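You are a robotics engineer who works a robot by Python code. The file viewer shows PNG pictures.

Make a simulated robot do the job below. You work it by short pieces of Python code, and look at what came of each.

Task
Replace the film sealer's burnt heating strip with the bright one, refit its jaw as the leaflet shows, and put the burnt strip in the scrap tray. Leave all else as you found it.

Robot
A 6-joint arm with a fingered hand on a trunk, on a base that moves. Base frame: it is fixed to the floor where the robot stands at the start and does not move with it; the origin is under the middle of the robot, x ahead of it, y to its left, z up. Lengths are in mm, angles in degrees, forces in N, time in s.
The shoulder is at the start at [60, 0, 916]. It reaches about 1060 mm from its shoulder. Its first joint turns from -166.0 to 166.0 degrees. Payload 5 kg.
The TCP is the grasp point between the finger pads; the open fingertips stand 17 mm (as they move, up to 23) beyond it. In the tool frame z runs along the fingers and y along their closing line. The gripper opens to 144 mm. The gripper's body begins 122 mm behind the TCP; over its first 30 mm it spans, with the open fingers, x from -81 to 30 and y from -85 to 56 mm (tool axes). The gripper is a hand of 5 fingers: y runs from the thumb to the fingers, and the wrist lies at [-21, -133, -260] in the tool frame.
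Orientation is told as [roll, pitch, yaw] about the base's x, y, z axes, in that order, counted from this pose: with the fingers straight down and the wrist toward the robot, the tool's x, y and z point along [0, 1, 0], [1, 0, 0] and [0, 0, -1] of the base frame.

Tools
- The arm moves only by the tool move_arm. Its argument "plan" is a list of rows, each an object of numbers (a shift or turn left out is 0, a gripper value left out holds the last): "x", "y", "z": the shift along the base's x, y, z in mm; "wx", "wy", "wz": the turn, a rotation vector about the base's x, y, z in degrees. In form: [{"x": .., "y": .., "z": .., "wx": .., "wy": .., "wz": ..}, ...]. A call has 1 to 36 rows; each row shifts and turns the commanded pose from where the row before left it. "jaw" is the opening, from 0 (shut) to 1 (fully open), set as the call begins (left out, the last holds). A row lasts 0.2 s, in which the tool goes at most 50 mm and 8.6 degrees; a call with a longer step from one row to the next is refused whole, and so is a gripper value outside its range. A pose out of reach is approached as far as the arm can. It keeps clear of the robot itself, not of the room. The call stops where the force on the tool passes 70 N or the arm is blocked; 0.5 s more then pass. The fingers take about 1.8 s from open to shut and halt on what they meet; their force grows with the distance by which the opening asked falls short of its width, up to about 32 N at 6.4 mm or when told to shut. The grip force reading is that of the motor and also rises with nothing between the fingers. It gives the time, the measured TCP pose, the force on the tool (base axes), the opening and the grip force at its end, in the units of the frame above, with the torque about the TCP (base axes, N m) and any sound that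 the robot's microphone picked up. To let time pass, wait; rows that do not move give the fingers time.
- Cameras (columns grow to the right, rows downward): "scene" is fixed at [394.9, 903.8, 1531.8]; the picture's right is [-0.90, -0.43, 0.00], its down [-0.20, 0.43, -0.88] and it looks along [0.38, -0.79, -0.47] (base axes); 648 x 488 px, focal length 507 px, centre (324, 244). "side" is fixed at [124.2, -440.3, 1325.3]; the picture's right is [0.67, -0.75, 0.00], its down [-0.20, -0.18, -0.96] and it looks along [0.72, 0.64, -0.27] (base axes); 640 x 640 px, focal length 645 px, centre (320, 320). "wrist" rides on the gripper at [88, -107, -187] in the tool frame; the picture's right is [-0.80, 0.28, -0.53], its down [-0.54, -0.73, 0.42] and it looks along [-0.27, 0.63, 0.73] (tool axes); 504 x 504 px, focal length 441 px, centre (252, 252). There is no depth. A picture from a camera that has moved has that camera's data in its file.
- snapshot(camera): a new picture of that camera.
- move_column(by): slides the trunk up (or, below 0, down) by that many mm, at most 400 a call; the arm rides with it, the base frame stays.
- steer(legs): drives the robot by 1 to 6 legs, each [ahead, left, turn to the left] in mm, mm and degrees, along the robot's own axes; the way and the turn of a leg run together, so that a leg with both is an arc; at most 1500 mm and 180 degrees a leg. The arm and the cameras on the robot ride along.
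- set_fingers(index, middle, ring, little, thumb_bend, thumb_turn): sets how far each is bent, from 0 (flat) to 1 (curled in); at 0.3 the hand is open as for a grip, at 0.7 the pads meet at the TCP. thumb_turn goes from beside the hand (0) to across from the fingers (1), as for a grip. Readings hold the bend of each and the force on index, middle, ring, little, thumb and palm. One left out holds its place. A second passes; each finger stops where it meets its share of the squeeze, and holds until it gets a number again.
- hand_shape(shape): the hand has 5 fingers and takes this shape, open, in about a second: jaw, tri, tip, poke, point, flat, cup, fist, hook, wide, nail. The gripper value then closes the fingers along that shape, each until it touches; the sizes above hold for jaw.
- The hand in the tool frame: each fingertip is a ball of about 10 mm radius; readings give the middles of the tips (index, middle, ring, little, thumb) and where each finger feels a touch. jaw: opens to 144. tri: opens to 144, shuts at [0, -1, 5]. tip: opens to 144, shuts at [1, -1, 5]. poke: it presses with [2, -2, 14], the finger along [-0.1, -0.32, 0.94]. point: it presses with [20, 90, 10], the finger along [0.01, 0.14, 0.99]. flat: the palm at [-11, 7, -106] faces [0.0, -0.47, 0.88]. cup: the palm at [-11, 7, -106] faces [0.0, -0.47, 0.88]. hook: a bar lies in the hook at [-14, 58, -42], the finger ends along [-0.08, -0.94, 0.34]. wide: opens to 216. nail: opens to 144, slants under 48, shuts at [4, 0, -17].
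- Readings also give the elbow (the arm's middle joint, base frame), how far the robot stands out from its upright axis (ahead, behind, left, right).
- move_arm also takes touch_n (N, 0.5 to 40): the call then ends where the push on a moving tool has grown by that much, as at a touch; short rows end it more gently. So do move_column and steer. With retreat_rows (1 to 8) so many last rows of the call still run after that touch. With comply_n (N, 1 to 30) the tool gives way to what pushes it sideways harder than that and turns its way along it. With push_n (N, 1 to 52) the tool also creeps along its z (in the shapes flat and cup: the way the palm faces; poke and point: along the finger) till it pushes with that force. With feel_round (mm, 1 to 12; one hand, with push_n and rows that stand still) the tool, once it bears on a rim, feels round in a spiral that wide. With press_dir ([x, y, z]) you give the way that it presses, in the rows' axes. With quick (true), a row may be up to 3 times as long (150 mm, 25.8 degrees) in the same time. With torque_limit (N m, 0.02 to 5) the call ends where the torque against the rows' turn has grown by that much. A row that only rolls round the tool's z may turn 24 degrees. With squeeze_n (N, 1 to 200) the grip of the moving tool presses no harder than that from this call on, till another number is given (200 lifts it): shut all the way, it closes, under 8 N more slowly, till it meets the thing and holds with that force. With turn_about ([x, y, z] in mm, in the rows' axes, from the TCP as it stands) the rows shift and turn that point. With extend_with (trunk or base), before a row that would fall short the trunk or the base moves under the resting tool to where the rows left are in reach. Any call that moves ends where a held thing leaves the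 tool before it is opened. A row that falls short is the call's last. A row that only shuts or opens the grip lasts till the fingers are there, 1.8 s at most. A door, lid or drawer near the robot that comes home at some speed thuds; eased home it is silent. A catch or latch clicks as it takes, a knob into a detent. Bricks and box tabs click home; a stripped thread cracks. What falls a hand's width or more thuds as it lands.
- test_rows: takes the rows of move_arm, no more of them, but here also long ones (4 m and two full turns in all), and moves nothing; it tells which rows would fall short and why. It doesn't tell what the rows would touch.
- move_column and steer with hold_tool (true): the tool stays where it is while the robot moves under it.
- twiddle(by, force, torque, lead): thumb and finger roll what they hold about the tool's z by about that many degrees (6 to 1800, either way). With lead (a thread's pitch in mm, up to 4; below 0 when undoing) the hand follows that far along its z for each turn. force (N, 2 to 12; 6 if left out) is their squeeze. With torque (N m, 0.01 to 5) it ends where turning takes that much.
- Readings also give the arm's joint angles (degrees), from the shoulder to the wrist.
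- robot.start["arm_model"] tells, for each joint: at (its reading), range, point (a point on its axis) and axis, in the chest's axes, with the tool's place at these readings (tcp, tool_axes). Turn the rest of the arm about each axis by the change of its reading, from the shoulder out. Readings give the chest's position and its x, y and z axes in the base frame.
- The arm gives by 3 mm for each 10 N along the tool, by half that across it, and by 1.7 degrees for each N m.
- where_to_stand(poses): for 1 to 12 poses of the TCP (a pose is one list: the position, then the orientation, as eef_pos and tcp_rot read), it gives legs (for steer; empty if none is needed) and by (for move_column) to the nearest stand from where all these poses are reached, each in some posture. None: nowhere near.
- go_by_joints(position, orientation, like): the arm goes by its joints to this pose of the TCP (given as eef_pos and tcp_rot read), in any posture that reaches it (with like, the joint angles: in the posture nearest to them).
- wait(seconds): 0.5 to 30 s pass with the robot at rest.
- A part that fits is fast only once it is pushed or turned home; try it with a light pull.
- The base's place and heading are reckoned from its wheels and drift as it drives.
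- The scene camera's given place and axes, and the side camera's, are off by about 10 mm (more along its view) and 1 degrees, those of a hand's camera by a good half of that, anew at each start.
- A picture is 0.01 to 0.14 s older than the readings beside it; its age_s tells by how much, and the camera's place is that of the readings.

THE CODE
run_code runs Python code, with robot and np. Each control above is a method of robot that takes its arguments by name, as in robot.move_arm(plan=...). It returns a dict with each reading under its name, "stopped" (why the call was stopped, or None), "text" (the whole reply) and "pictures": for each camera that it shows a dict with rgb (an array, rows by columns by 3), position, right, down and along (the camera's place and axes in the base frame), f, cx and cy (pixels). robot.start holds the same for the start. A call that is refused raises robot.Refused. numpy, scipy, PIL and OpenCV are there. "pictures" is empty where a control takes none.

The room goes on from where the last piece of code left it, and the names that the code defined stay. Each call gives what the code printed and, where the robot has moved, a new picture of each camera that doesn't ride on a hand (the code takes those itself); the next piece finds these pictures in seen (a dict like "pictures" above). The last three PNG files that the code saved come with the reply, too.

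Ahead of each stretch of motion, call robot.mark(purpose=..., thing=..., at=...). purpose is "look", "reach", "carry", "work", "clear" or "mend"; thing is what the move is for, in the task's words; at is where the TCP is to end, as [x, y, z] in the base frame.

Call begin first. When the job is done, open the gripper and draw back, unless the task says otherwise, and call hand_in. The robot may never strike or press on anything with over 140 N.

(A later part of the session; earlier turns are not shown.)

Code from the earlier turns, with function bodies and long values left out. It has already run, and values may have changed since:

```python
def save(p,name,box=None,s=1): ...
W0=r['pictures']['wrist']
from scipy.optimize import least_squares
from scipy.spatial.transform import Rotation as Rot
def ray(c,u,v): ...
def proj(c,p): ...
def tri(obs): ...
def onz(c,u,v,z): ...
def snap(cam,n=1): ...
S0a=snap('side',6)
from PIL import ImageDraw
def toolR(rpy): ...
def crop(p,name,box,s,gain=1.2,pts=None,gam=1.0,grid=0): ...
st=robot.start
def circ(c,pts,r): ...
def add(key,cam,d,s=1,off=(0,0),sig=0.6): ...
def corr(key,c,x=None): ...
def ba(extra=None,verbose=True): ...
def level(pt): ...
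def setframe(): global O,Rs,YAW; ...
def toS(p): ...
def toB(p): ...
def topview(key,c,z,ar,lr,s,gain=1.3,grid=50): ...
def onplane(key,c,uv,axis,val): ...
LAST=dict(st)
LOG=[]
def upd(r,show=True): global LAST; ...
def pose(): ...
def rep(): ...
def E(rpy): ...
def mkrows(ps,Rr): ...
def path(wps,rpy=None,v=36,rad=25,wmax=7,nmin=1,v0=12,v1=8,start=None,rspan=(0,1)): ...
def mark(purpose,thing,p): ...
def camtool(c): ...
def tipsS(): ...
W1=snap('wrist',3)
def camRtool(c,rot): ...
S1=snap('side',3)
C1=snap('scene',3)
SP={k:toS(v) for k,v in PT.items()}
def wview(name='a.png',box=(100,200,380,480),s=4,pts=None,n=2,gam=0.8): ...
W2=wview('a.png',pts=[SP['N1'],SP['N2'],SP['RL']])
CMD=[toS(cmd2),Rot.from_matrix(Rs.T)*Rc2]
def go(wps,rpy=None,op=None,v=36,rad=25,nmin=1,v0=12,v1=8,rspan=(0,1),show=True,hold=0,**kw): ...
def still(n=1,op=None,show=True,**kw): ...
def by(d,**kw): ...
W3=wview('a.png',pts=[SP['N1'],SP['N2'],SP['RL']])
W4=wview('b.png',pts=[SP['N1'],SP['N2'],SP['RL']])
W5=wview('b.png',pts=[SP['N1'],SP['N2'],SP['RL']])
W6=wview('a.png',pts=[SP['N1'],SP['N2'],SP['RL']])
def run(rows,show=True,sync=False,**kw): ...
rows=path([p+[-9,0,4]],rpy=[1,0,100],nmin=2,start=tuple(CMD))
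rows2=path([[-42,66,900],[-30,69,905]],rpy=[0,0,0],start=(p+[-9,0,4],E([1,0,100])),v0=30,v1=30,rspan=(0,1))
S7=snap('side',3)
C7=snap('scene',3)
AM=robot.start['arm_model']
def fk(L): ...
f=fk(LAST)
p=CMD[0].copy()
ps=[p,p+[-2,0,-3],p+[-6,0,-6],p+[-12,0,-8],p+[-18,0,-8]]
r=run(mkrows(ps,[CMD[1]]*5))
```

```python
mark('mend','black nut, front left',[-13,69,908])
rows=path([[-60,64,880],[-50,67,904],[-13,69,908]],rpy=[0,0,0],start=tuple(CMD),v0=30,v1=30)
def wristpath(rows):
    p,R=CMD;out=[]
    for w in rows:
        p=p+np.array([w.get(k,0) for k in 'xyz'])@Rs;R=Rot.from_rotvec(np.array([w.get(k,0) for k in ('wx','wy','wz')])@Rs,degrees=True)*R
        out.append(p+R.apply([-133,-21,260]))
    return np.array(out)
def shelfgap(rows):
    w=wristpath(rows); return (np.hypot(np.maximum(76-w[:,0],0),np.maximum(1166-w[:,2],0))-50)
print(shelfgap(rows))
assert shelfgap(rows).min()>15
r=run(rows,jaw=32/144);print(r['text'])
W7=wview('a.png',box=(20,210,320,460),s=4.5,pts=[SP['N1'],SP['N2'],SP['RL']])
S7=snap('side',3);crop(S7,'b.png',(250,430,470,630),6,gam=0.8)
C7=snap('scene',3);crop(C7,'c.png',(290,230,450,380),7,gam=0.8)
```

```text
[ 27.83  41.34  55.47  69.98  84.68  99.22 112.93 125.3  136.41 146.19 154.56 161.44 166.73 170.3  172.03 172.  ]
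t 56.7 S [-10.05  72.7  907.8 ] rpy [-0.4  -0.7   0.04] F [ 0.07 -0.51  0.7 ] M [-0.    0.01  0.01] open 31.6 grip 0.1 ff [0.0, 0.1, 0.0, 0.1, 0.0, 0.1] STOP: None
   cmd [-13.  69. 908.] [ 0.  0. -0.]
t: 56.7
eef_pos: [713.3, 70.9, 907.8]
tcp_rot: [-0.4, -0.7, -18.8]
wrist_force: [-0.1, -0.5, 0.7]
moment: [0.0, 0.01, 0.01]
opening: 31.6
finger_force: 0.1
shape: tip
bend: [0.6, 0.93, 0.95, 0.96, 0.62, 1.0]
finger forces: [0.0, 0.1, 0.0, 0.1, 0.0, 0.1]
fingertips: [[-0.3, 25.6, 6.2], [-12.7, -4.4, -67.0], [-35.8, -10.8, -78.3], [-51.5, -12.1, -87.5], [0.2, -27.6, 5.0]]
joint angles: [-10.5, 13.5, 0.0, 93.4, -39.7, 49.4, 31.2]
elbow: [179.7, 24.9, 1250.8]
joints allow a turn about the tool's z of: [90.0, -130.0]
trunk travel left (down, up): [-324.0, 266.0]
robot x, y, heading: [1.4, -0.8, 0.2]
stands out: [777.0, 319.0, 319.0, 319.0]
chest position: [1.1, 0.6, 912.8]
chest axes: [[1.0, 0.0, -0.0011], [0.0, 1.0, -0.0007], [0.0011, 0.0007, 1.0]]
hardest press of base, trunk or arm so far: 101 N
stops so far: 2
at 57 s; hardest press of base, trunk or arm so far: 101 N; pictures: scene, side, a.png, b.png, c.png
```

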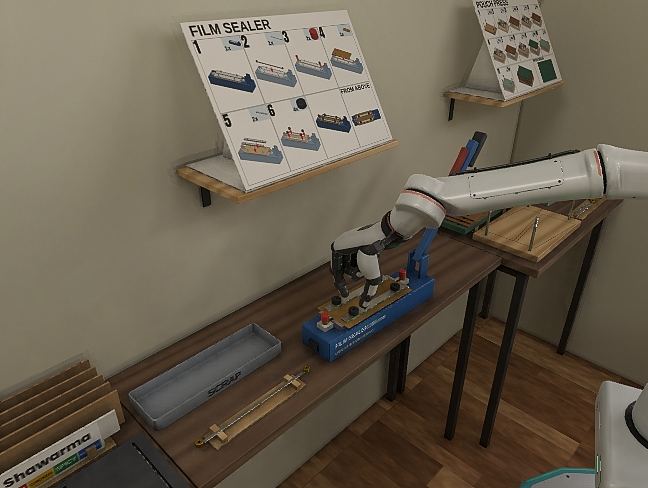

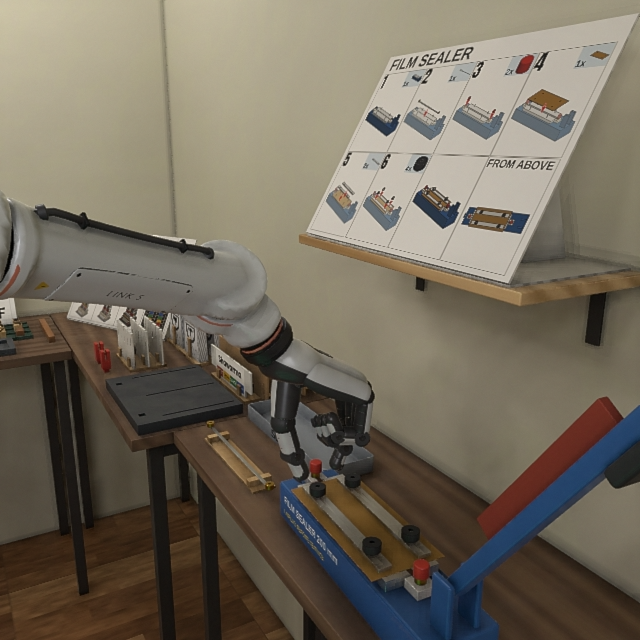

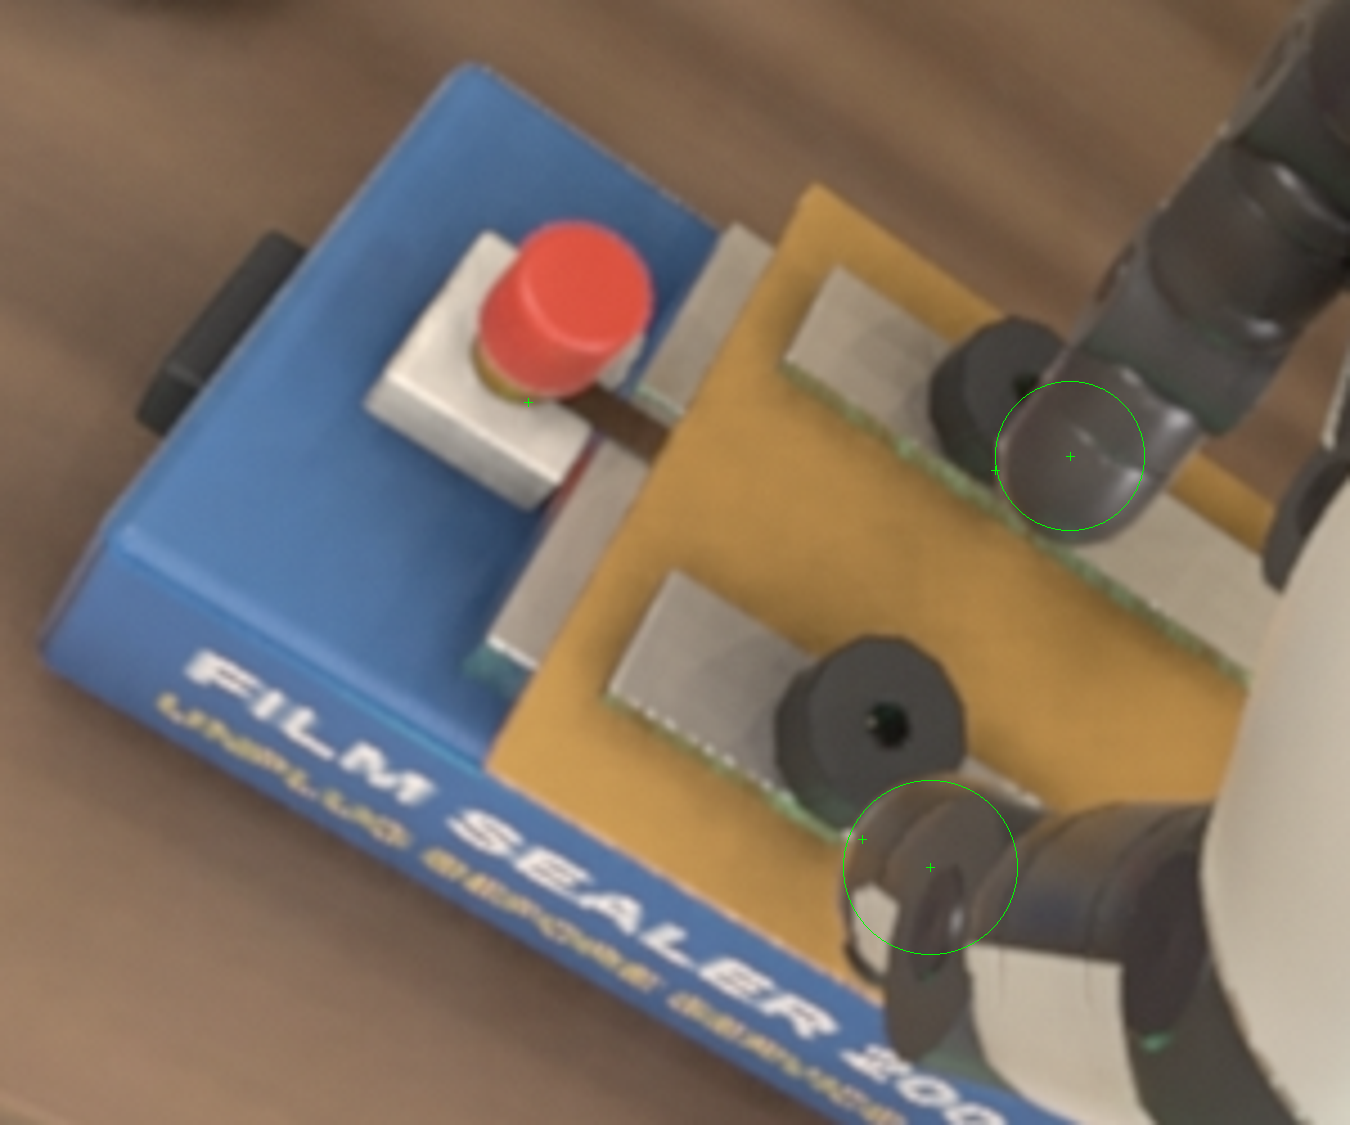

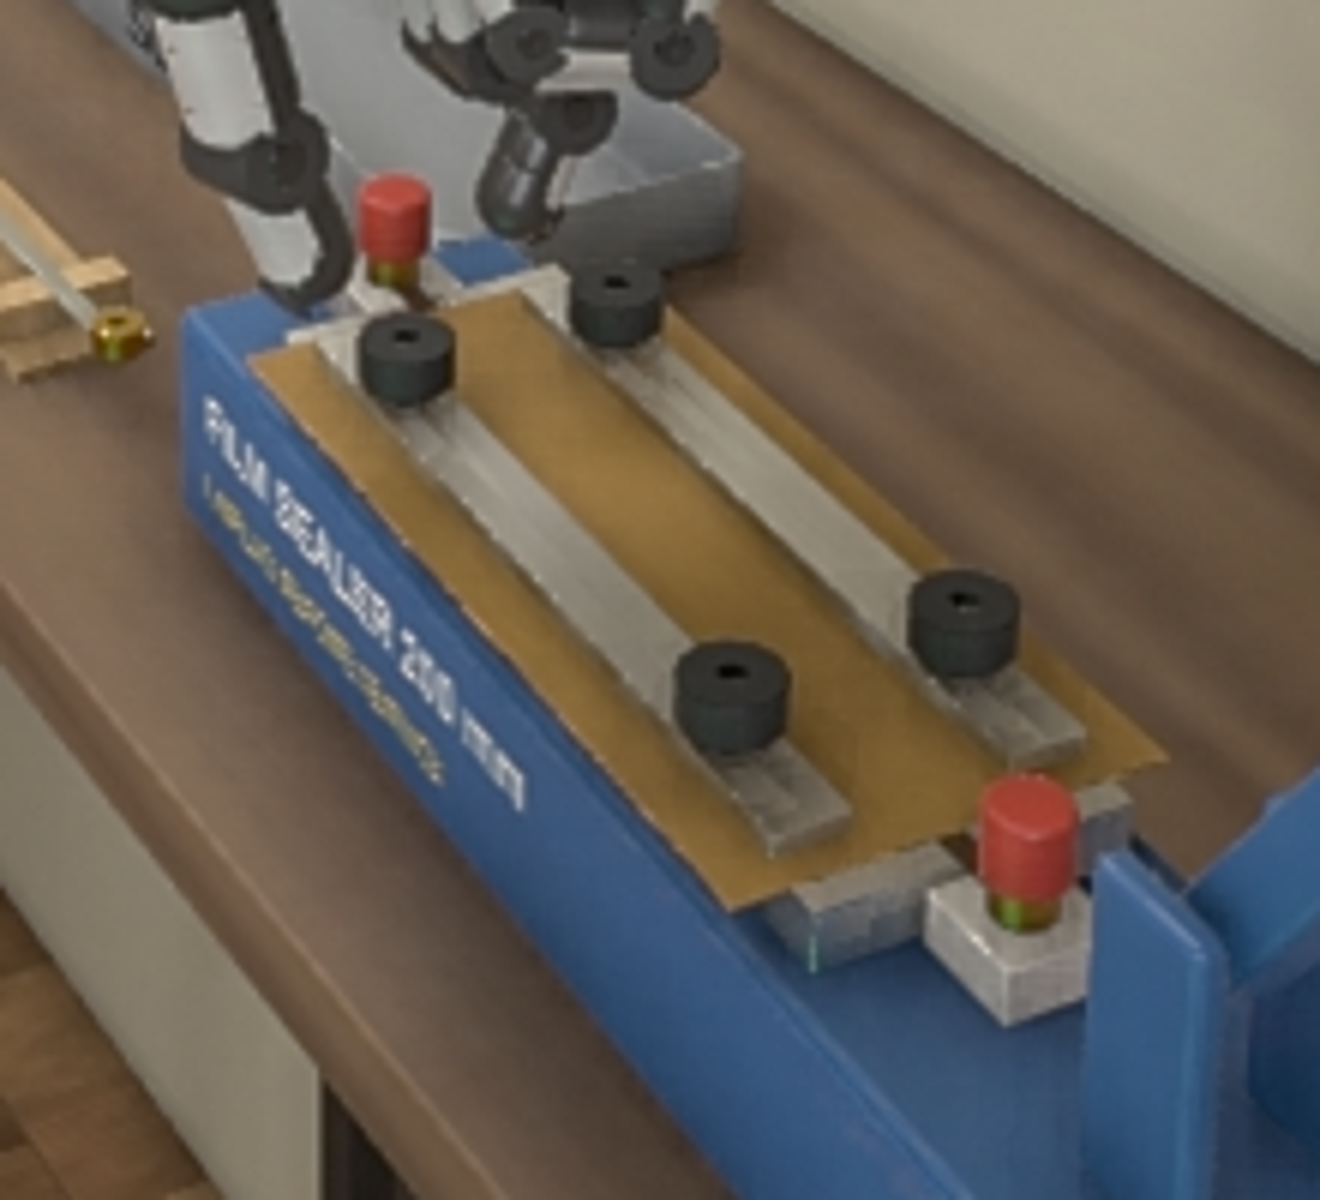

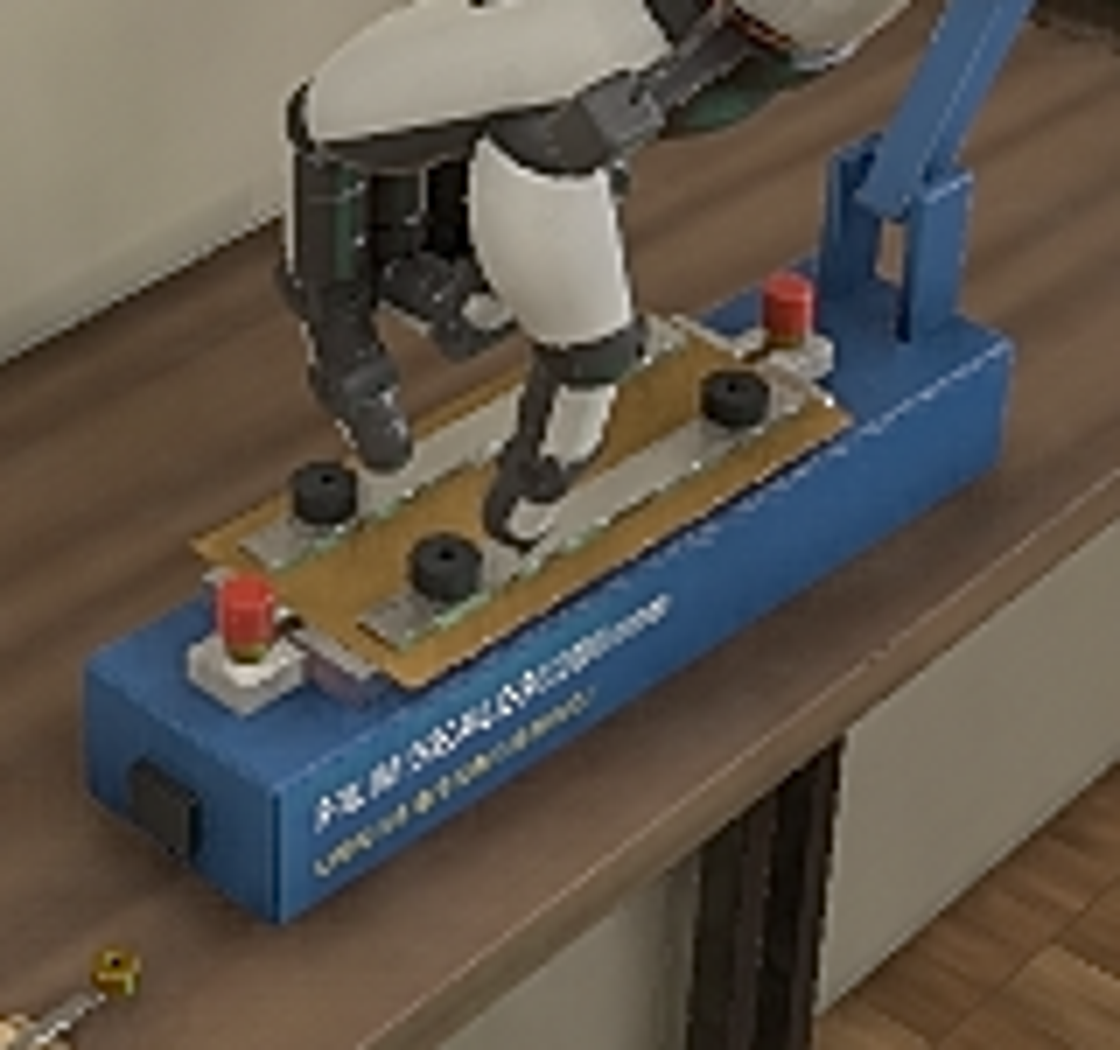

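```python
MOD={k:v.copy() for k,v in SP.items()}
SEAL=np.zeros(3)
def M2S(p,s=None):
    s=SEAL if s is None else s
    return Rot.from_euler('z',s[2],degrees=True).apply(p)+[s[0],s[1],0]
def pk(d,s,off): return {k:np.array(v,float)/s+off for k,v in d.items()}
o7=[('wrist',W7,pk(dict(RL=(586,287),Sfl=(815,182),Snl=(485,768),Anl=(609,690),Afl=(676,570),Bnl=(784,358),Bfl=(836,266),N1=(888,724)),4.5,(20,210))),
('side',S7,pk(dict(N1=(406,335),N2=(617,282),N3=(731,671),N4=(964,598),RL=(396,188),RR=(1029,796),Snl=(247,359),Snr=(730,912),Sfr=(1170,759),Anr=(771,836),Afr=(851,807),Bfr=(1086,727)),6,(250,430))),
('scene',C7,pk(dict(N1=(445,555),N2=(323,481),N3=(736,387),RL=(246,591),RR=(789,284),Snl=(410,690),Sfl=(190,545),Snr=(853,416)),7,(290,230)))]
def fitseal(obs,free_wrist=True):
    def f(x):
        r=[]
        for k,c,d in obs:
            cc=corr(k,c)
            if k=='wrist': cc['position']=cc['position']+Rs@x[3:6]
            for n,uv in d.items(): r.append(proj(cc,toB(M2S(MOD[n]+([0,0,x[6]] if n=='N1' else 0),x[:3])))-uv)
        r.append(x[3:6]/2)
        return np.concatenate(r)
    s=least_squares(f,np.r_[SEAL,0,0,0,0]);print(s.x,np.sqrt(np.mean(s.fun**2)));print(s.fun.round(1))
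    return s.x
x=fitseal(o7);SEAL=x[:3].copy()
for k in ['N1','N2','N3','N4','RL','RR']: print(k,M2S(MOD[k]))
crop(S7,'a.png',(300,455,370,510),16,gam=0.6)
crop(S1,'b.png',(290,455,360,510),16,gam=0.6)
crop(W7,'c.png',(170,330,270,420),12,gam=0.55)
```

```text
[10.96  1.36 -2.93  0.28  0.52  0.2   0.14] 0.3666826273782542
[-0.2  0.7  0.1 -0.1 -0.4 -0.  -0.1 -0.1  0.1 -0.1  0.5  0.2  0.2 -0.5 -0.1 -0.1  0.2 -0.  -0.3 -0.1  0.1 -0.1 -0.2  0.  -0.2  0.6 -0.3  0.8 -0.2 -0.2  0.4
 -0.9 -0.2 -0.5  0.3  0.3  0.4  0.7  0.   1.1 -0.2 -0.1  0.   0.  -0.4  0.  -0.   0.1 -0.7  0.9 -0.1 -0.2 -0.2 -0.   0.1  0.5  0.1  0.3  0.1]
N1 [-12.24  72.16 873.47]
N2 [ 41.39  69.61 873.4 ]
N3 [-19.39 -66.72 873.46]
N4 [ 34.08 -69.61 873.43]
RL [ 17.42 130.02 874.34]
RR [   4.46 -127.22  874.29]
at 57 s; hardest press of base, trunk or arm so far: 101 N; pictures: a.png, b.png, c.png
```

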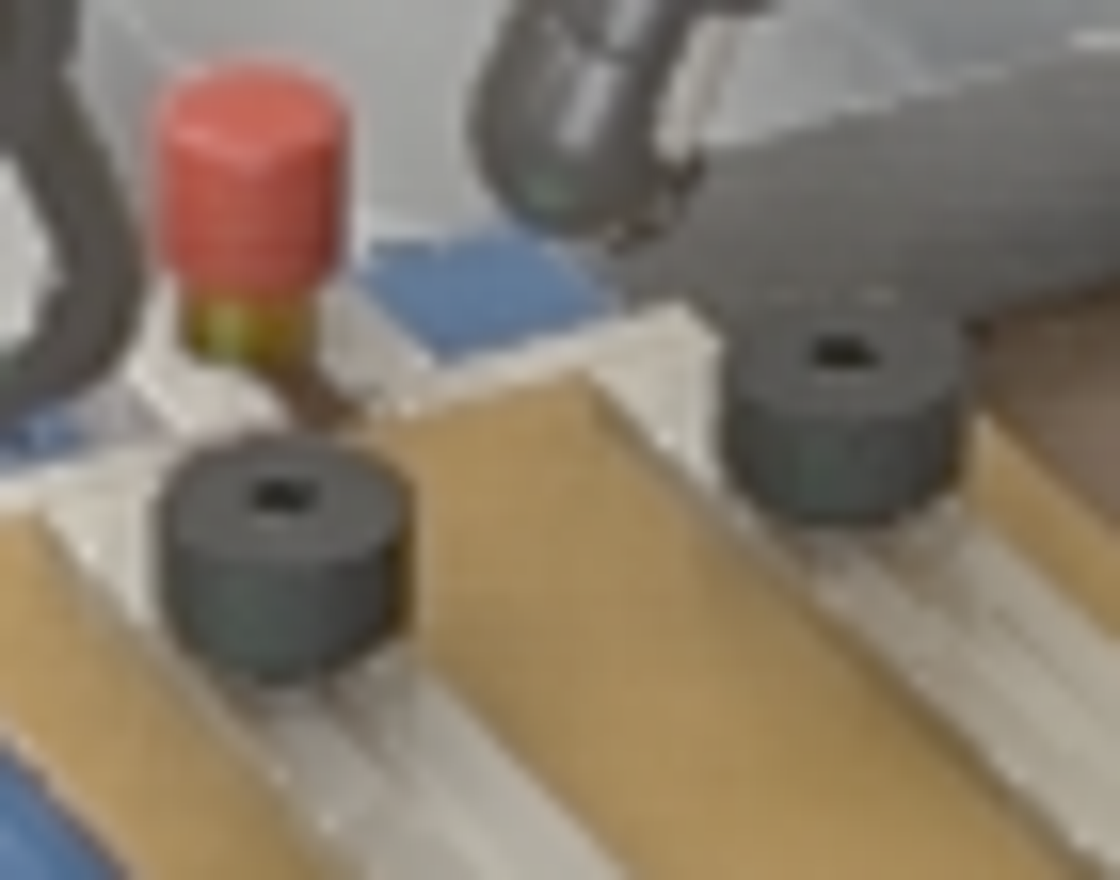

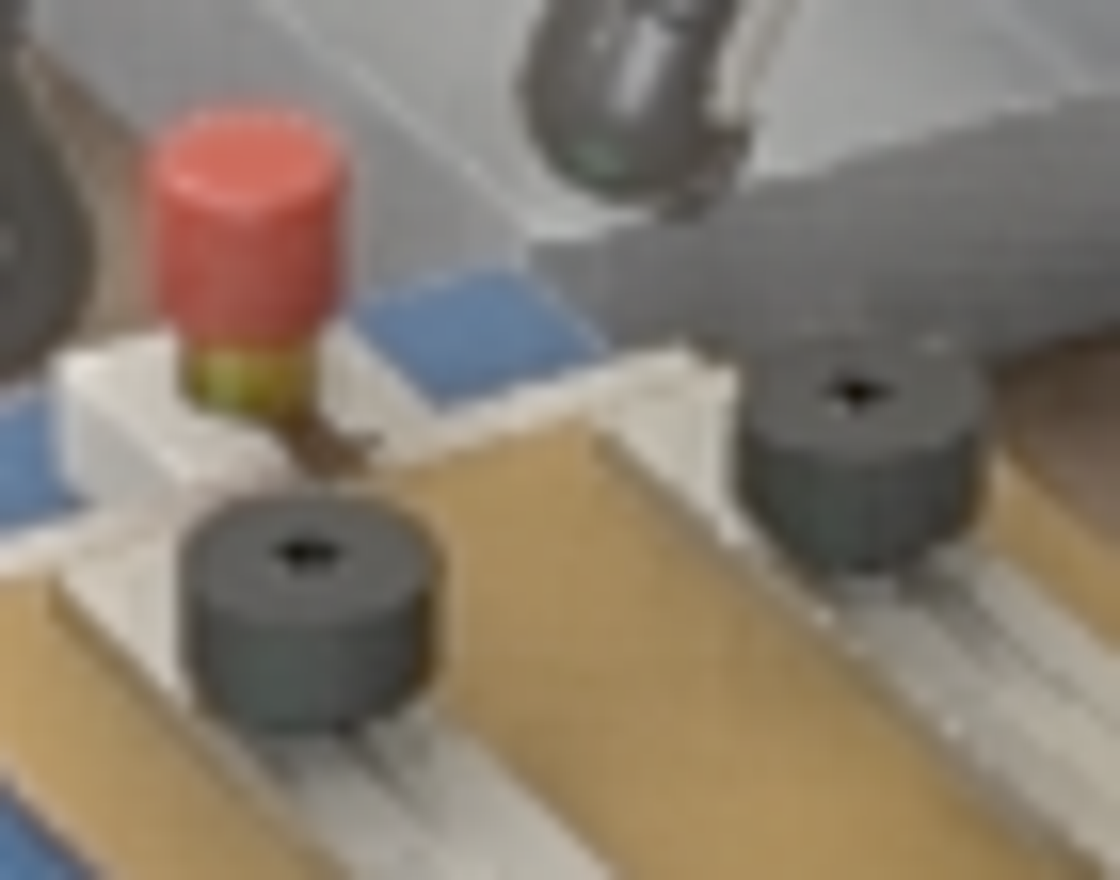

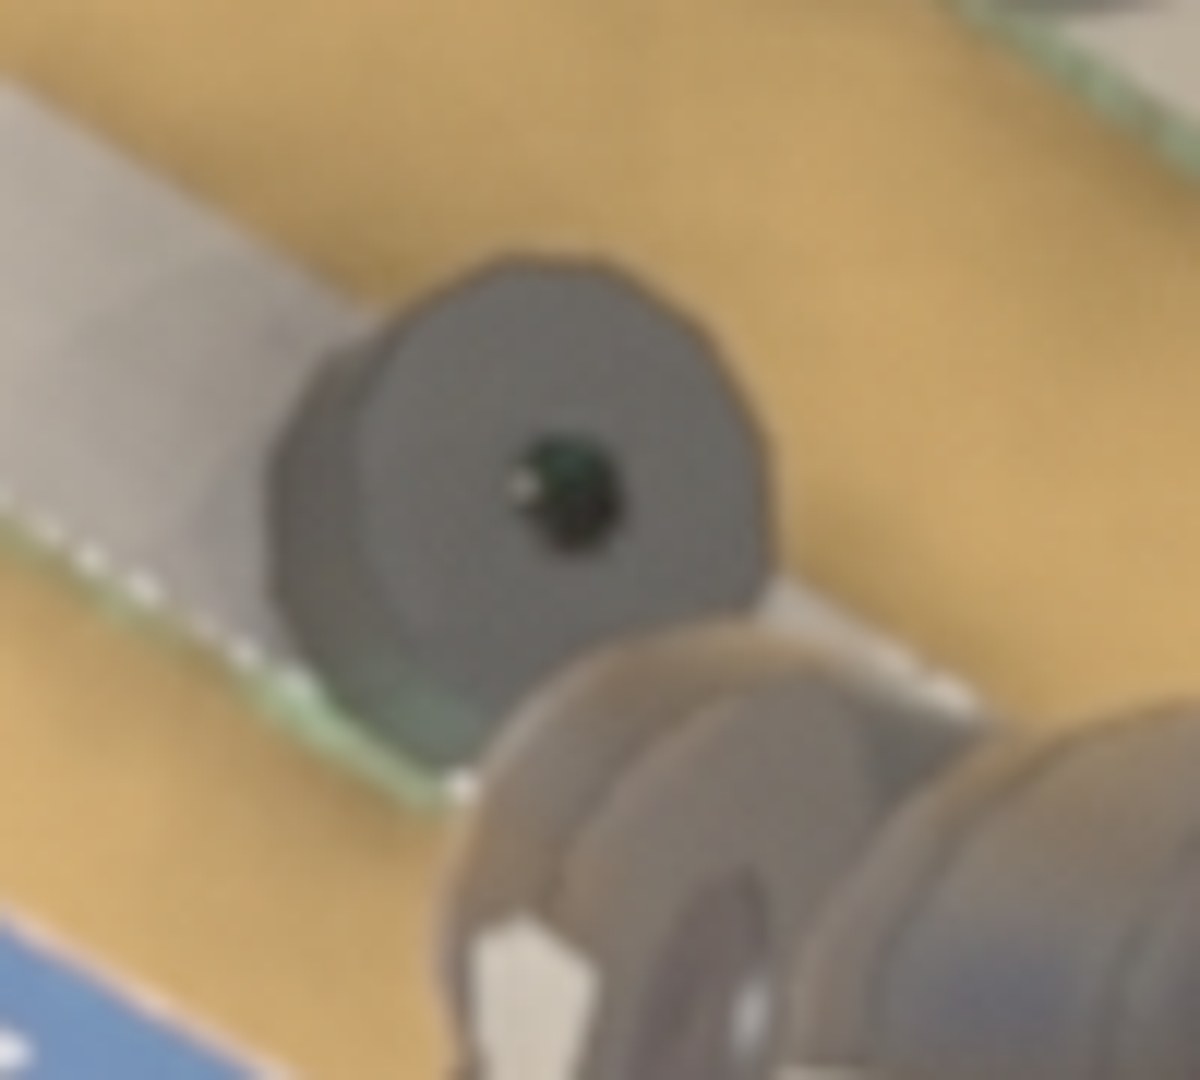

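```python
from scipy.ndimage import map_coordinates,gaussian_filter1d
def seg(p,q,step=3,trim=1.5):
    p=np.array(p,float);q=np.array(q,float);L=np.linalg.norm(q-p);t=(q-p)/L
    s=np.linspace(trim,L-trim,max(2,int(L/step)))
    return np.hstack([p+s[:,None]*t,np.tile(t,(len(s),1))])
def rect(a0,a1,l0,l1,z,step=3,sides='nflr'):
    o=[]
    if 'n' in sides:o.append(seg([a0,l0,z],[a0,l1,z],step))
    if 'f' in sides:o.append(seg([a1,l0,z],[a1,l1,z],step))
    if 'l' in sides:o.append(seg([a0,l1,z],[a1,l1,z],step/2))
    if 'r' in sides:o.append(seg([a0,l0,z],[a1,l0,z],step/2))
    return np.vstack(o)
def prof(img,uv,tn,rng):
    n=np.stack([-tn[:,1],tn[:,0]],1);s=np.arange(-rng-1,rng+1.01,0.2);t=np.array([-1,0,1.])
    q=uv[:,None,None,:]+s[None,:,None,None]*n[:,None,None,:]+t[None,None,:,None]*tn[:,None,None,:]-0.5
    v=np.stack([map_coordinates(img[...,c],[q[...,1],q[...,0]],order=1,mode='nearest').mean(2) for c in range(img.shape[2])],-1)
    g=np.linalg.norm(gaussian_filter1d(v,2.5,axis=1,order=1),axis=2)/0.2
    g[:,:5]=0;g[:,-5:]=0
    i=g.argmax(1);k=np.arange(len(i));i=np.clip(i,1,len(s)-2)
    a,b,c=g[k,i-1],g[k,i],g[k,i+1];den=a-2*b+c
    off=s[i]+0.2*np.where(den<0,0.5*(a-c)/np.where(den<0,den,-1),0)
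    ok=(i>5)&(i<len(s)-6)
    return uv+off[:,None]*n,n,np.where(ok,b,0)
def feat(c,kind):
    a=np.asarray(c['rgb'],float)+1
    if kind=='yellow': return ((a[...,0]-a[...,2])/(a.sum(2))*300)[...,None]
    if kind=='red': return ((a[...,0]-a[...,1])/(a.sum(2))*300)[...,None]
    return a
def efit(jobs,x0,prior,rngs=(4,2,1.5),thr=6,draw=None):
    # jobs: list of (picture,kind,fun) ; fun(x)->(cam, Nx6 in S frame)
    x=np.array(x0,float);x00=x.copy();F=[feat(c,k) for c,k,_ in jobs]
    for rng in rngs:
        M=[]
        for (c,k,fun),img in zip(jobs,F):
            cam,e=fun(x);uv=proj(cam,toB(e[:,:3]));t=proj(cam,toB(e[:,:3]+e[:,3:]))-uv;t/=np.linalg.norm(t,axis=1)[:,None]
            q,n,g=prof(img,uv,t,rng)
            ok=(g>thr)&(uv[:,0]>3)&(uv[:,1]>3)&(uv[:,0]<img.shape[1]-3)&(uv[:,1]<img.shape[0]-3)
            if 'mask' in c: ok&=~c['mask'][np.clip(uv[:,1].astype(int),0,img.shape[0]-1),np.clip(uv[:,0].astype(int),0,img.shape[1]-1)]
            M.append((q,n,ok))
        def f(x):
            r=[]
            for (c,k,fun),(q,n,ok) in zip(jobs,M):
                cam,e=fun(x);r.append((((proj(cam,toB(e[:,:3]))-q)*n).sum(1))[ok])
            return np.concatenate(r+[0.3*(x-x00)/np.array(prior)])
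        s=least_squares(f,x,loss='cauchy',f_scale=0.4);x=s.x
    r=f(x)[:-len(x)]
    efit.M=M;efit.stat=(len(r),float(np.mean(np.abs(r)<0.6)),float(np.median(np.abs(r))))
    efit.sd=np.sqrt(np.diag(np.linalg.pinv(s.jac.T@s.jac)))*0.4
    return x
def xf(e,x):  # planar pose (a,l,yaw[,dz]) applied to edges
    R=Rot.from_euler('z',x[2],degrees=True);return np.hstack([R.apply(e[:,:3])+[x[0],x[1],x[3] if len(x)>3 else 0],R.apply(e[:,3:])])
def shiftcam(c,d,w=(0,0,0),piv=None):
    o=dict(c);R=Rot.from_rotvec(Rs@np.array(w,float),degrees=True)
    piv=c['position']+c['along']*230 if piv is None else piv
    o['position']=piv+R.apply(c['position']-piv)+Rs@np.array(d,float)
    for k in ('right','down','along'): o[k]=R.apply(c[k])
    return o
def dots(c,name,box,s,sets,gam=0.8,gain=1.2):
    im=crop(c,None,box,s,gam=gam,gain=gain);d=ImageDraw.Draw(im);box=[int(round(b)) for b in box]
    for uv,col in sets:
        for q in np.atleast_2d(uv):
            x,y=(q[0]-box[0])*s,(q[1]-box[1])*s;d.ellipse([x-1.2,y-1.2,x+1.2,y+1.2],fill=col)
    if name: im.save(name)
    return im
def darkcent(c,uv,r=7):
    g=np.asarray(c['rgb'],float).mean(2)
    for it in range(3):
        Y,X=np.mgrid[int(uv[1])-r-2:int(uv[1])+r+3,int(uv[0])-r-2:int(uv[0])+r+3];d=np.hypot(X+.5-uv[0],Y+.5-uv[1]);v=g[Y,X]
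        bg=np.median(v[(d>r-1)&(d<r+1)]);w=np.clip((bg-v)/(0.55*(bg-v[d<r].min())),0.15,1)-0.15;w*=d<r
        uv=np.array([(w*(X+.5)).sum(),(w*(Y+.5)).sum()])/w.sum()
    return uv
ed=np.vstack([rect(-49.7,49.7,30,107.4,854.2,2,'nfl'),rect(-35.2,-18.0,82,99.3,858.4,2,'fl'),rect(18.4,35.6,82,99.3,858.4,2,'fl'),seg([-18,20,858.4],[-18,55,858.4],2)])
for W,sl,uv in [(W1,np.zeros(3),np.array([957,801])/5+[20,210]),(W7,SEAL,np.array([888,724])/4.5+[20,210])]:
    cc=corr('wrist',W)
    fun=lambda x:(shiftcam(cc,x[:3],x[3:]),xf(ed,sl))
    x=efit([(W,'yellow',fun)],np.zeros(6),[2,2,1,.2,.2,.3]);cam=fun(x)[0]
    u=darkcent(W,uv)
    p0=M2S(MOD['N1'],sl);J=proj(cam,toB(p0+[0,0,1]))-proj(cam,toB(p0));d=u-proj(cam,toB(p0))
    print(x,efit.stat,'hole',u,'resid',d,'J',J,'dz',d@J/(J@J))
dots(W7,'a.png',(20,210,320,460),4.5,[(proj(cam,toB(fun(x)[1][:,:3])),(0,255,0)),(efit.M[0][0][efit.M[0][2]],(255,0,255))]);
```

```text
[ 1.38 -3.34 -4.36  2.24 -0.22  0.22] (193, 0.7046632124352331, 0.24731714495072388) hole [211.36 370.43] resid [-0.97  1.07] J [ 0.76 -0.47] dz -1.5538251483277297
[ 2.09 -2.25 -7.59  1.51 -1.88  0.37] (195, 0.7384615384615385, 0.269253885812262) hole [217.86 371.38] resid [-2.83  1.37] J [ 0.88 -0.53] dz -3.03073144675494
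at 57 s; hardest press of base, trunk or arm so far: 101 N; pictures: a.png
```

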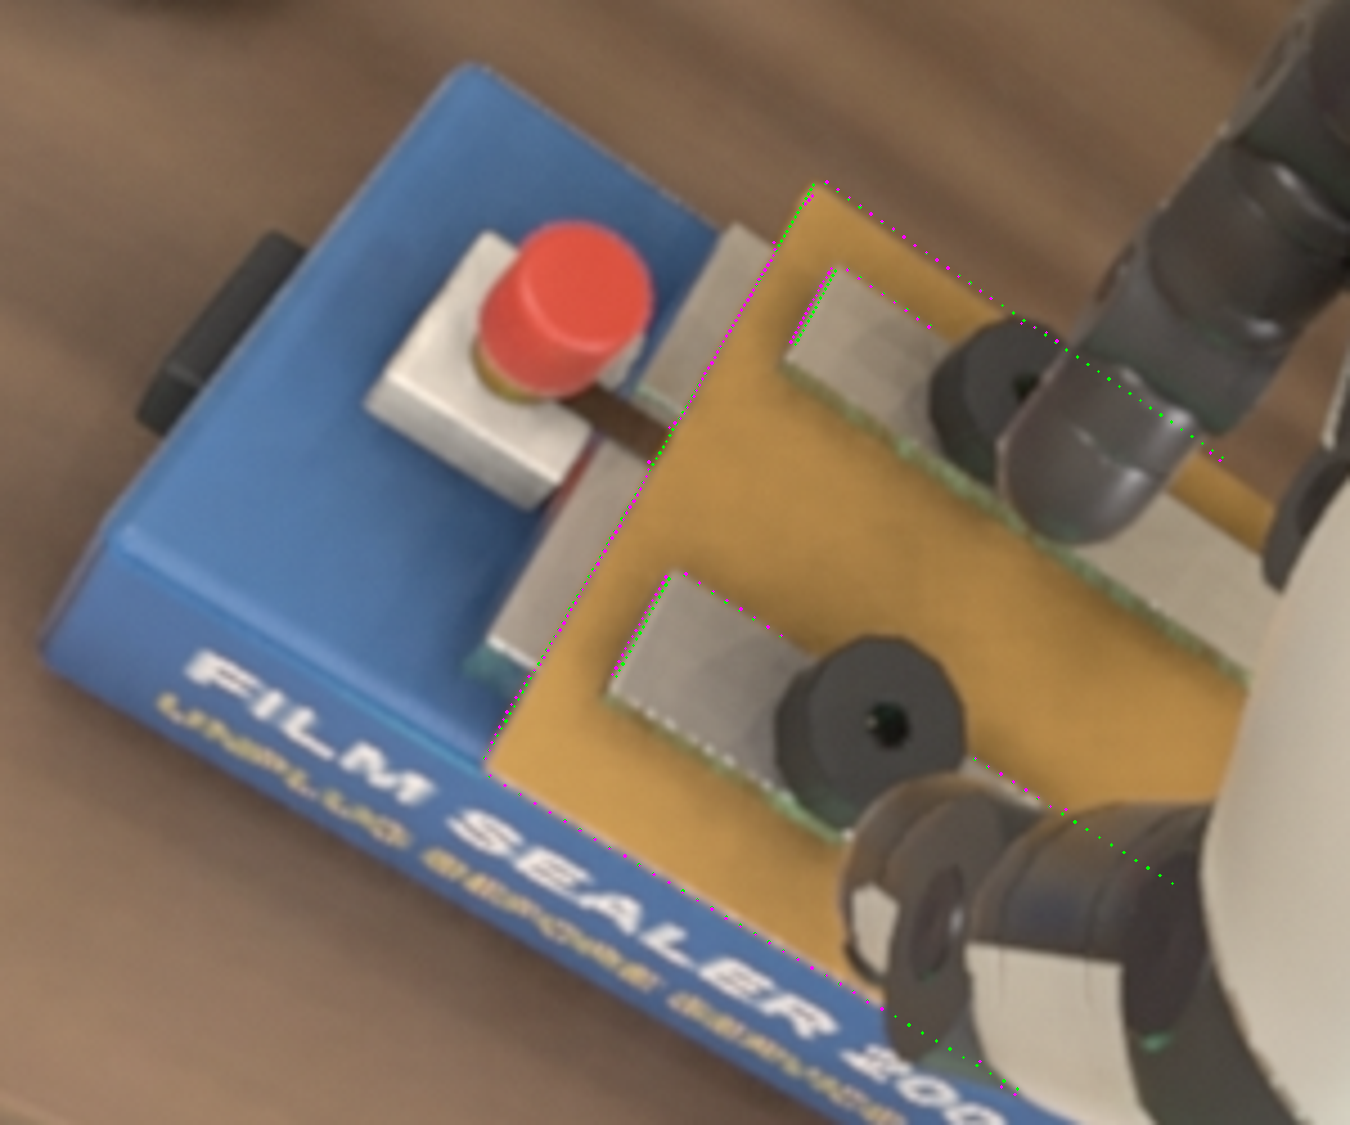

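```python
def feat(c,kind):
    a=np.asarray(c['rgb'],float)+1
    if kind=='lum': return (a@[0.3,0.59,0.11])[...,None]
    if kind=='yellow': return ((a[...,0]-a[...,2]))[...,None]
    if kind=='red': return ((a[...,0]-a[...,1]))[...,None]
    return a
ed=np.vstack([rect(-49.7,49.7,55,107.4,854.2,2,'nl'),seg([49.7,80,854.2],[49.7,107,854.2],2),rect(-35.2,-18.0,82,99.3,858.4,2,'fl'),rect(18.4,35.6,82,99.3,858.4,2,'fl')])
for W,sl,uv in [(W1,np.zeros(3),np.array([957,801])/5+[20,210]),(W7,SEAL,np.array([888,724])/4.5+[20,210]),(W2,np.zeros(3),np.array([610,619])/4+[100,200]),(W5,np.zeros(3),np.array([594,612])/4+[100,200])]:
  for kind in ('rgb','lum'):
    cc=corr('wrist',W)
    fun=lambda x:(shiftcam(cc,x[:3],x[3:]),xf(ed,sl))
    x=efit([(W,kind,fun)],np.zeros(6),[2,2,.1,.01,.01,.1],thr=3);cam=fun(x)[0]
    u=darkcent(W,uv,9)
    p0=M2S(MOD['N1'],sl);J=proj(cam,toB(p0+[0,0,1]))-proj(cam,toB(p0));d=u-proj(cam,toB(p0))
    print(kind,x,efit.stat,'hole',u,'resid',d,'J',J,'dz',d@J/(J@J))
# side camera: hole of N1 against the three other nuts
for S,sl in [(S0a,np.zeros(3)),(S7,SEAL)]:
    cam=corr('side',S)
    print([ (darkcent(S,proj(cam,toB(M2S(MOD[k],sl))),3)-proj(cam,toB(M2S(MOD[k],sl)))).round(2) for k in ['N1','N2','N3','N4']])
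```

```text
rgb [ 0.59 -0.24 -1.16  0.   -0.   -0.15] (188, 0.898936170212766, 0.09763455073006555) hole [211.36 370.43] resid [-0.4  -0.08] J [ 0.8  -0.42] dz -0.3514144373757122
lum [ 0.74 -0.31 -1.41  0.   -0.   -0.12] (169, 0.8698224852071006, 0.12033552910137729) hole [211.36 370.43] resid [-0.37 -0.16] J [ 0.8  -0.42] dz -0.2785889366841542
rgb [ 1.02  0.31 -1.3   0.   -0.   -0.19] (188, 0.8670212765957447, 0.139466571697746) hole [217.85 371.39] resid [-0.03  0.17] J [ 0.86 -0.44] dz -0.10602130227906152
lum [ 1.13  0.2  -1.49 -0.   -0.   -0.22] (172, 0.813953488372093, 0.18615474797736858) hole [217.85 371.39] resid [-0.01  0.17] J [ 0.87 -0.44] dz -0.08959884423942414
rgb [ 1.56  0.46 -0.51 -0.   -0.   -0.03] (179, 0.8770949720670391, 0.10199056341881334) hole [252.7  355.09] resid [-0.33  0.44] J [ 1.07 -0.52] dz -0.40899849914183845
lum [ 1.47  0.44 -0.43 -0.   -0.   -0.05] (162, 0.8333333333333334, 0.1452266534582194) hole [252.7  355.09] resid [-0.31  0.57] J [ 1.07 -0.52] dz -0.4438103204876566
rgb [ 0.45  0.1  -0.9  -0.   -0.   -0.06] (184, 0.875, 0.11925825843878426) hole [248.96 353.17] resid [-0.27  0.38] J [ 1.05 -0.54] dz -0.35001798997721423
lum [ 0.37  0.08 -0.85 -0.   -0.   -0.1 ] (165, 0.8363636363636363, 0.17744512148593103) hole [248.96 353.17] resid [-0.28  0.52] J [ 1.05 -0.54] dz -0.4117840172442825
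[array([-0.05,  0.06]), array([0.05, 0.04]), array([-0.13,  0.  ]), array([ 0.07, -0.  ])]
[array([-0.11,  0.1 ]), array([0.08, 0.21]), array([0.05, 0.25]), array([0.14, 0.18])]
at 57 s; hardest press of base, trunk or arm so far: 101 N; pictures: none, as the robot has not moved
```

```python
def safe(rows,lim=18):
    g=shelfgap(rows).min()
    assert g>lim,('shelf gap',g)
    return rows
def go(wps,rpy=None,op=None,v=36,rad=25,nmin=1,v0=12,v1=8,rspan=(0,1),show=True,hold=0,**kw):
    rows=safe(path(wps,rpy,v,rad,nmin=nmin,v0=v0,v1=v1,rspan=rspan,start=tuple(CMD))+[dict(x=0)]*hold)
    if op is not None: kw['jaw']=float(op/144)
    return run(rows,show,**kw)
def resync(rot=True):
    p,R=pose();CMD[0]=p
    if rot: CMD[1]=R
def yawnow(): return CMD[1].as_euler('xyz',degrees=True)[2]
def turnrows(d,step=18):
    n=int(np.ceil(abs(d)/step))+1
    w=np.ones(n);w[0]=w[-1]=0.5
    return [dict(wz=float(d*x/w.sum())) for x in w]
resync()
N1=M2S(MOD['N1'])
mark('reach','black nut, front left',[N1[0],N1[1],875])
r=go([[N1[0],N1[1],892]],rpy=[0,0,-80],op=29,v0=20,v1=20)
W8=wview('a.png',pts=[M2S(MOD[k]) for k in ('N1','N2','RL')]);print(r['text']);print(camtool(W8))
```

```text
t 59.7 S [-13.99  70.62 890.5 ] rpy [  0.4   -0.1  -79.86] F [-1.27  0.94 -0.2 ] M [ 0.01  0.04 -0.05] open 26.5 grip 0.0 ff [0.0, 0.0, 0.1, 0.0, 0.0, 0.0] STOP: None
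   cmd [-12.24  72.16 892.  ] [  0.   0. -80.]
t: 59.7
eef_pos: [708.9, 70.2, 890.5]
tcp_rot: [0.4, -0.1, -98.7]
wrist_force: [-0.9, 1.3, -0.2]
moment: [0.02, 0.04, -0.05]
opening: 26.5
finger_force: 0.0
shape: tip
bend: [0.61, 0.93, 0.95, 0.96, 0.63, 1.0]
finger forces: [0.0, 0.0, 0.1, 0.0, 0.0, 0.0]
fingertips: [[0.1, 23.9, 6.7], [-11.8, -5.4, -67.1], [-36.4, -9.9, -78.9], [-51.5, -12.1, -87.5], [-0.6, -24.3, 4.0]]
joint angles: [-17.6, 41.8, 0.0, 53.7, -77.5, 125.3, 70.9]
elbow: [314.0, 76.3, 1152.0]
joints allow a turn about the tool's z of: [10.0, -210.0]
trunk travel left (down, up): [-324.0, 266.0]
robot x, y, heading: [1.4, -0.8, 0.2]
stands out: [832.0, 319.0, 319.0, 319.0]
chest position: [1.7, 1.1, 913.7]
chest axes: [[1.0, 0.0, -0.0017], [0.0, 1.0, -0.0009], [0.0017, 0.0009, 1.0]]
hardest press of base, trunk or arm so far: 101 N
stops so far: 2
[  89.43 -109.97 -186.27]
at 60 s; hardest press of base, trunk or arm so far: 101 N; pictures: scene, side, a.png
```

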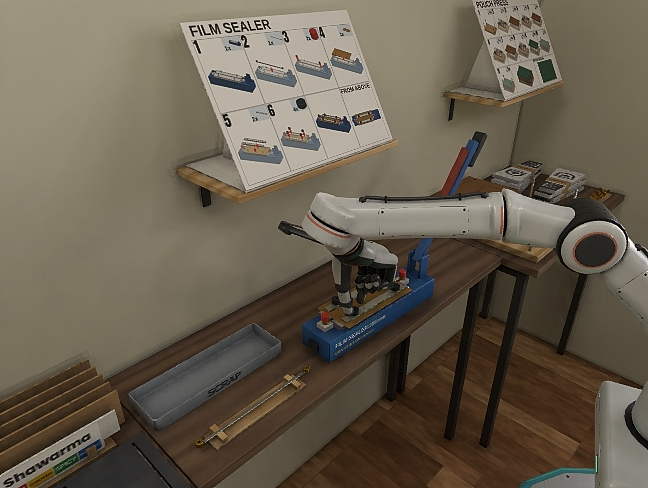

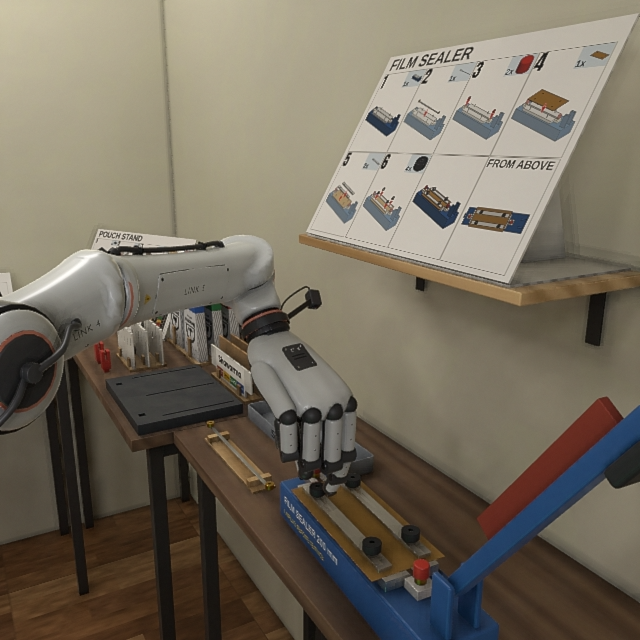

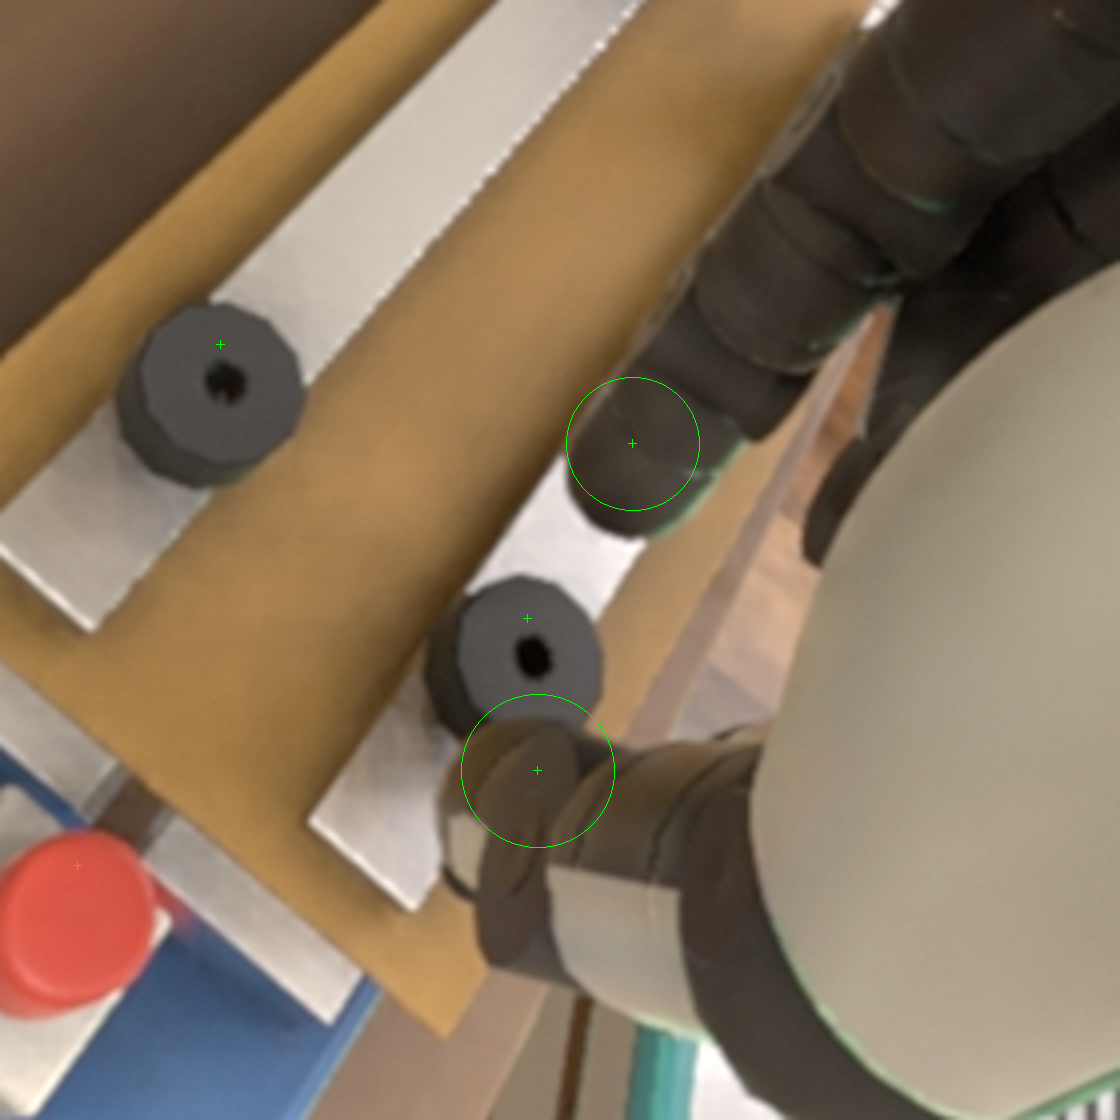

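```python
ts={L['t']:L for L in LOG}
WL=[(W0,st),(W1,ts[3.9]),(W2,ts[6.0]),(W3,ts[7.4]),(W4,ts[8.8]),(W5,ts[10.6]),(W6,ts[45.8]),(W7,ts[56.7]),(W8,ts[59.7])]
for W,L in WL:
    Rt=toolR(L['tcp_rot']);M=np.array([W['right'],W['down'],W['along']]).T
    print(L['t'],W['position']-np.array(L['eef_pos'])-Rt@[88,-107,-187], Rot.from_matrix(M@camRtool(W0,st['tcp_rot']).T@Rt.T).as_rotvec(degrees=True))
crop(W8,'a.png',(80,200,330,480),5,gam=0.7)
S8=snap('side',3);C8=snap('scene',3);T8=toB(tipsS())
crop(S8,'b.png',(270,430,380,520),10,gam=0.7,pts=circ(corr('side',S1),T8[[0,4]],9))
crop(C8,'c.png',(310,255,420,345),10,gam=0.7,pts=circ(corr('scene',C1),T8[[0,4]],9))
```

```text
0.0 [1.35 2.51 0.3 ] [-0. -0. -0.]
3.9 [ 1.26  3.13 -0.46] [-0.18  0.01  0.01]
6.0 [-1.21  1.39  0.76] [-0.04 -0.16 -0.21]
7.4 [-0.15  0.86  0.06] [-0.25 -0.25 -0.06]
8.8 [-0.36  0.19  0.31] [-0.1  -0.22  0.09]
10.6 [0.05 0.09 0.49] [-0.08 -0.13  0.08]
45.8 [ 0.44 -0.27  0.91] [0.   0.4  0.02]
56.7 [-0.34  0.95  0.24] [0.07 0.1  0.02]
59.7 [ 1.87  2.72 -0.72] [-0.05 -0.04 -0.09]
at 60 s; hardest press of base, trunk or arm so far: 101 N; pictures: a.png, b.png, c.png
```

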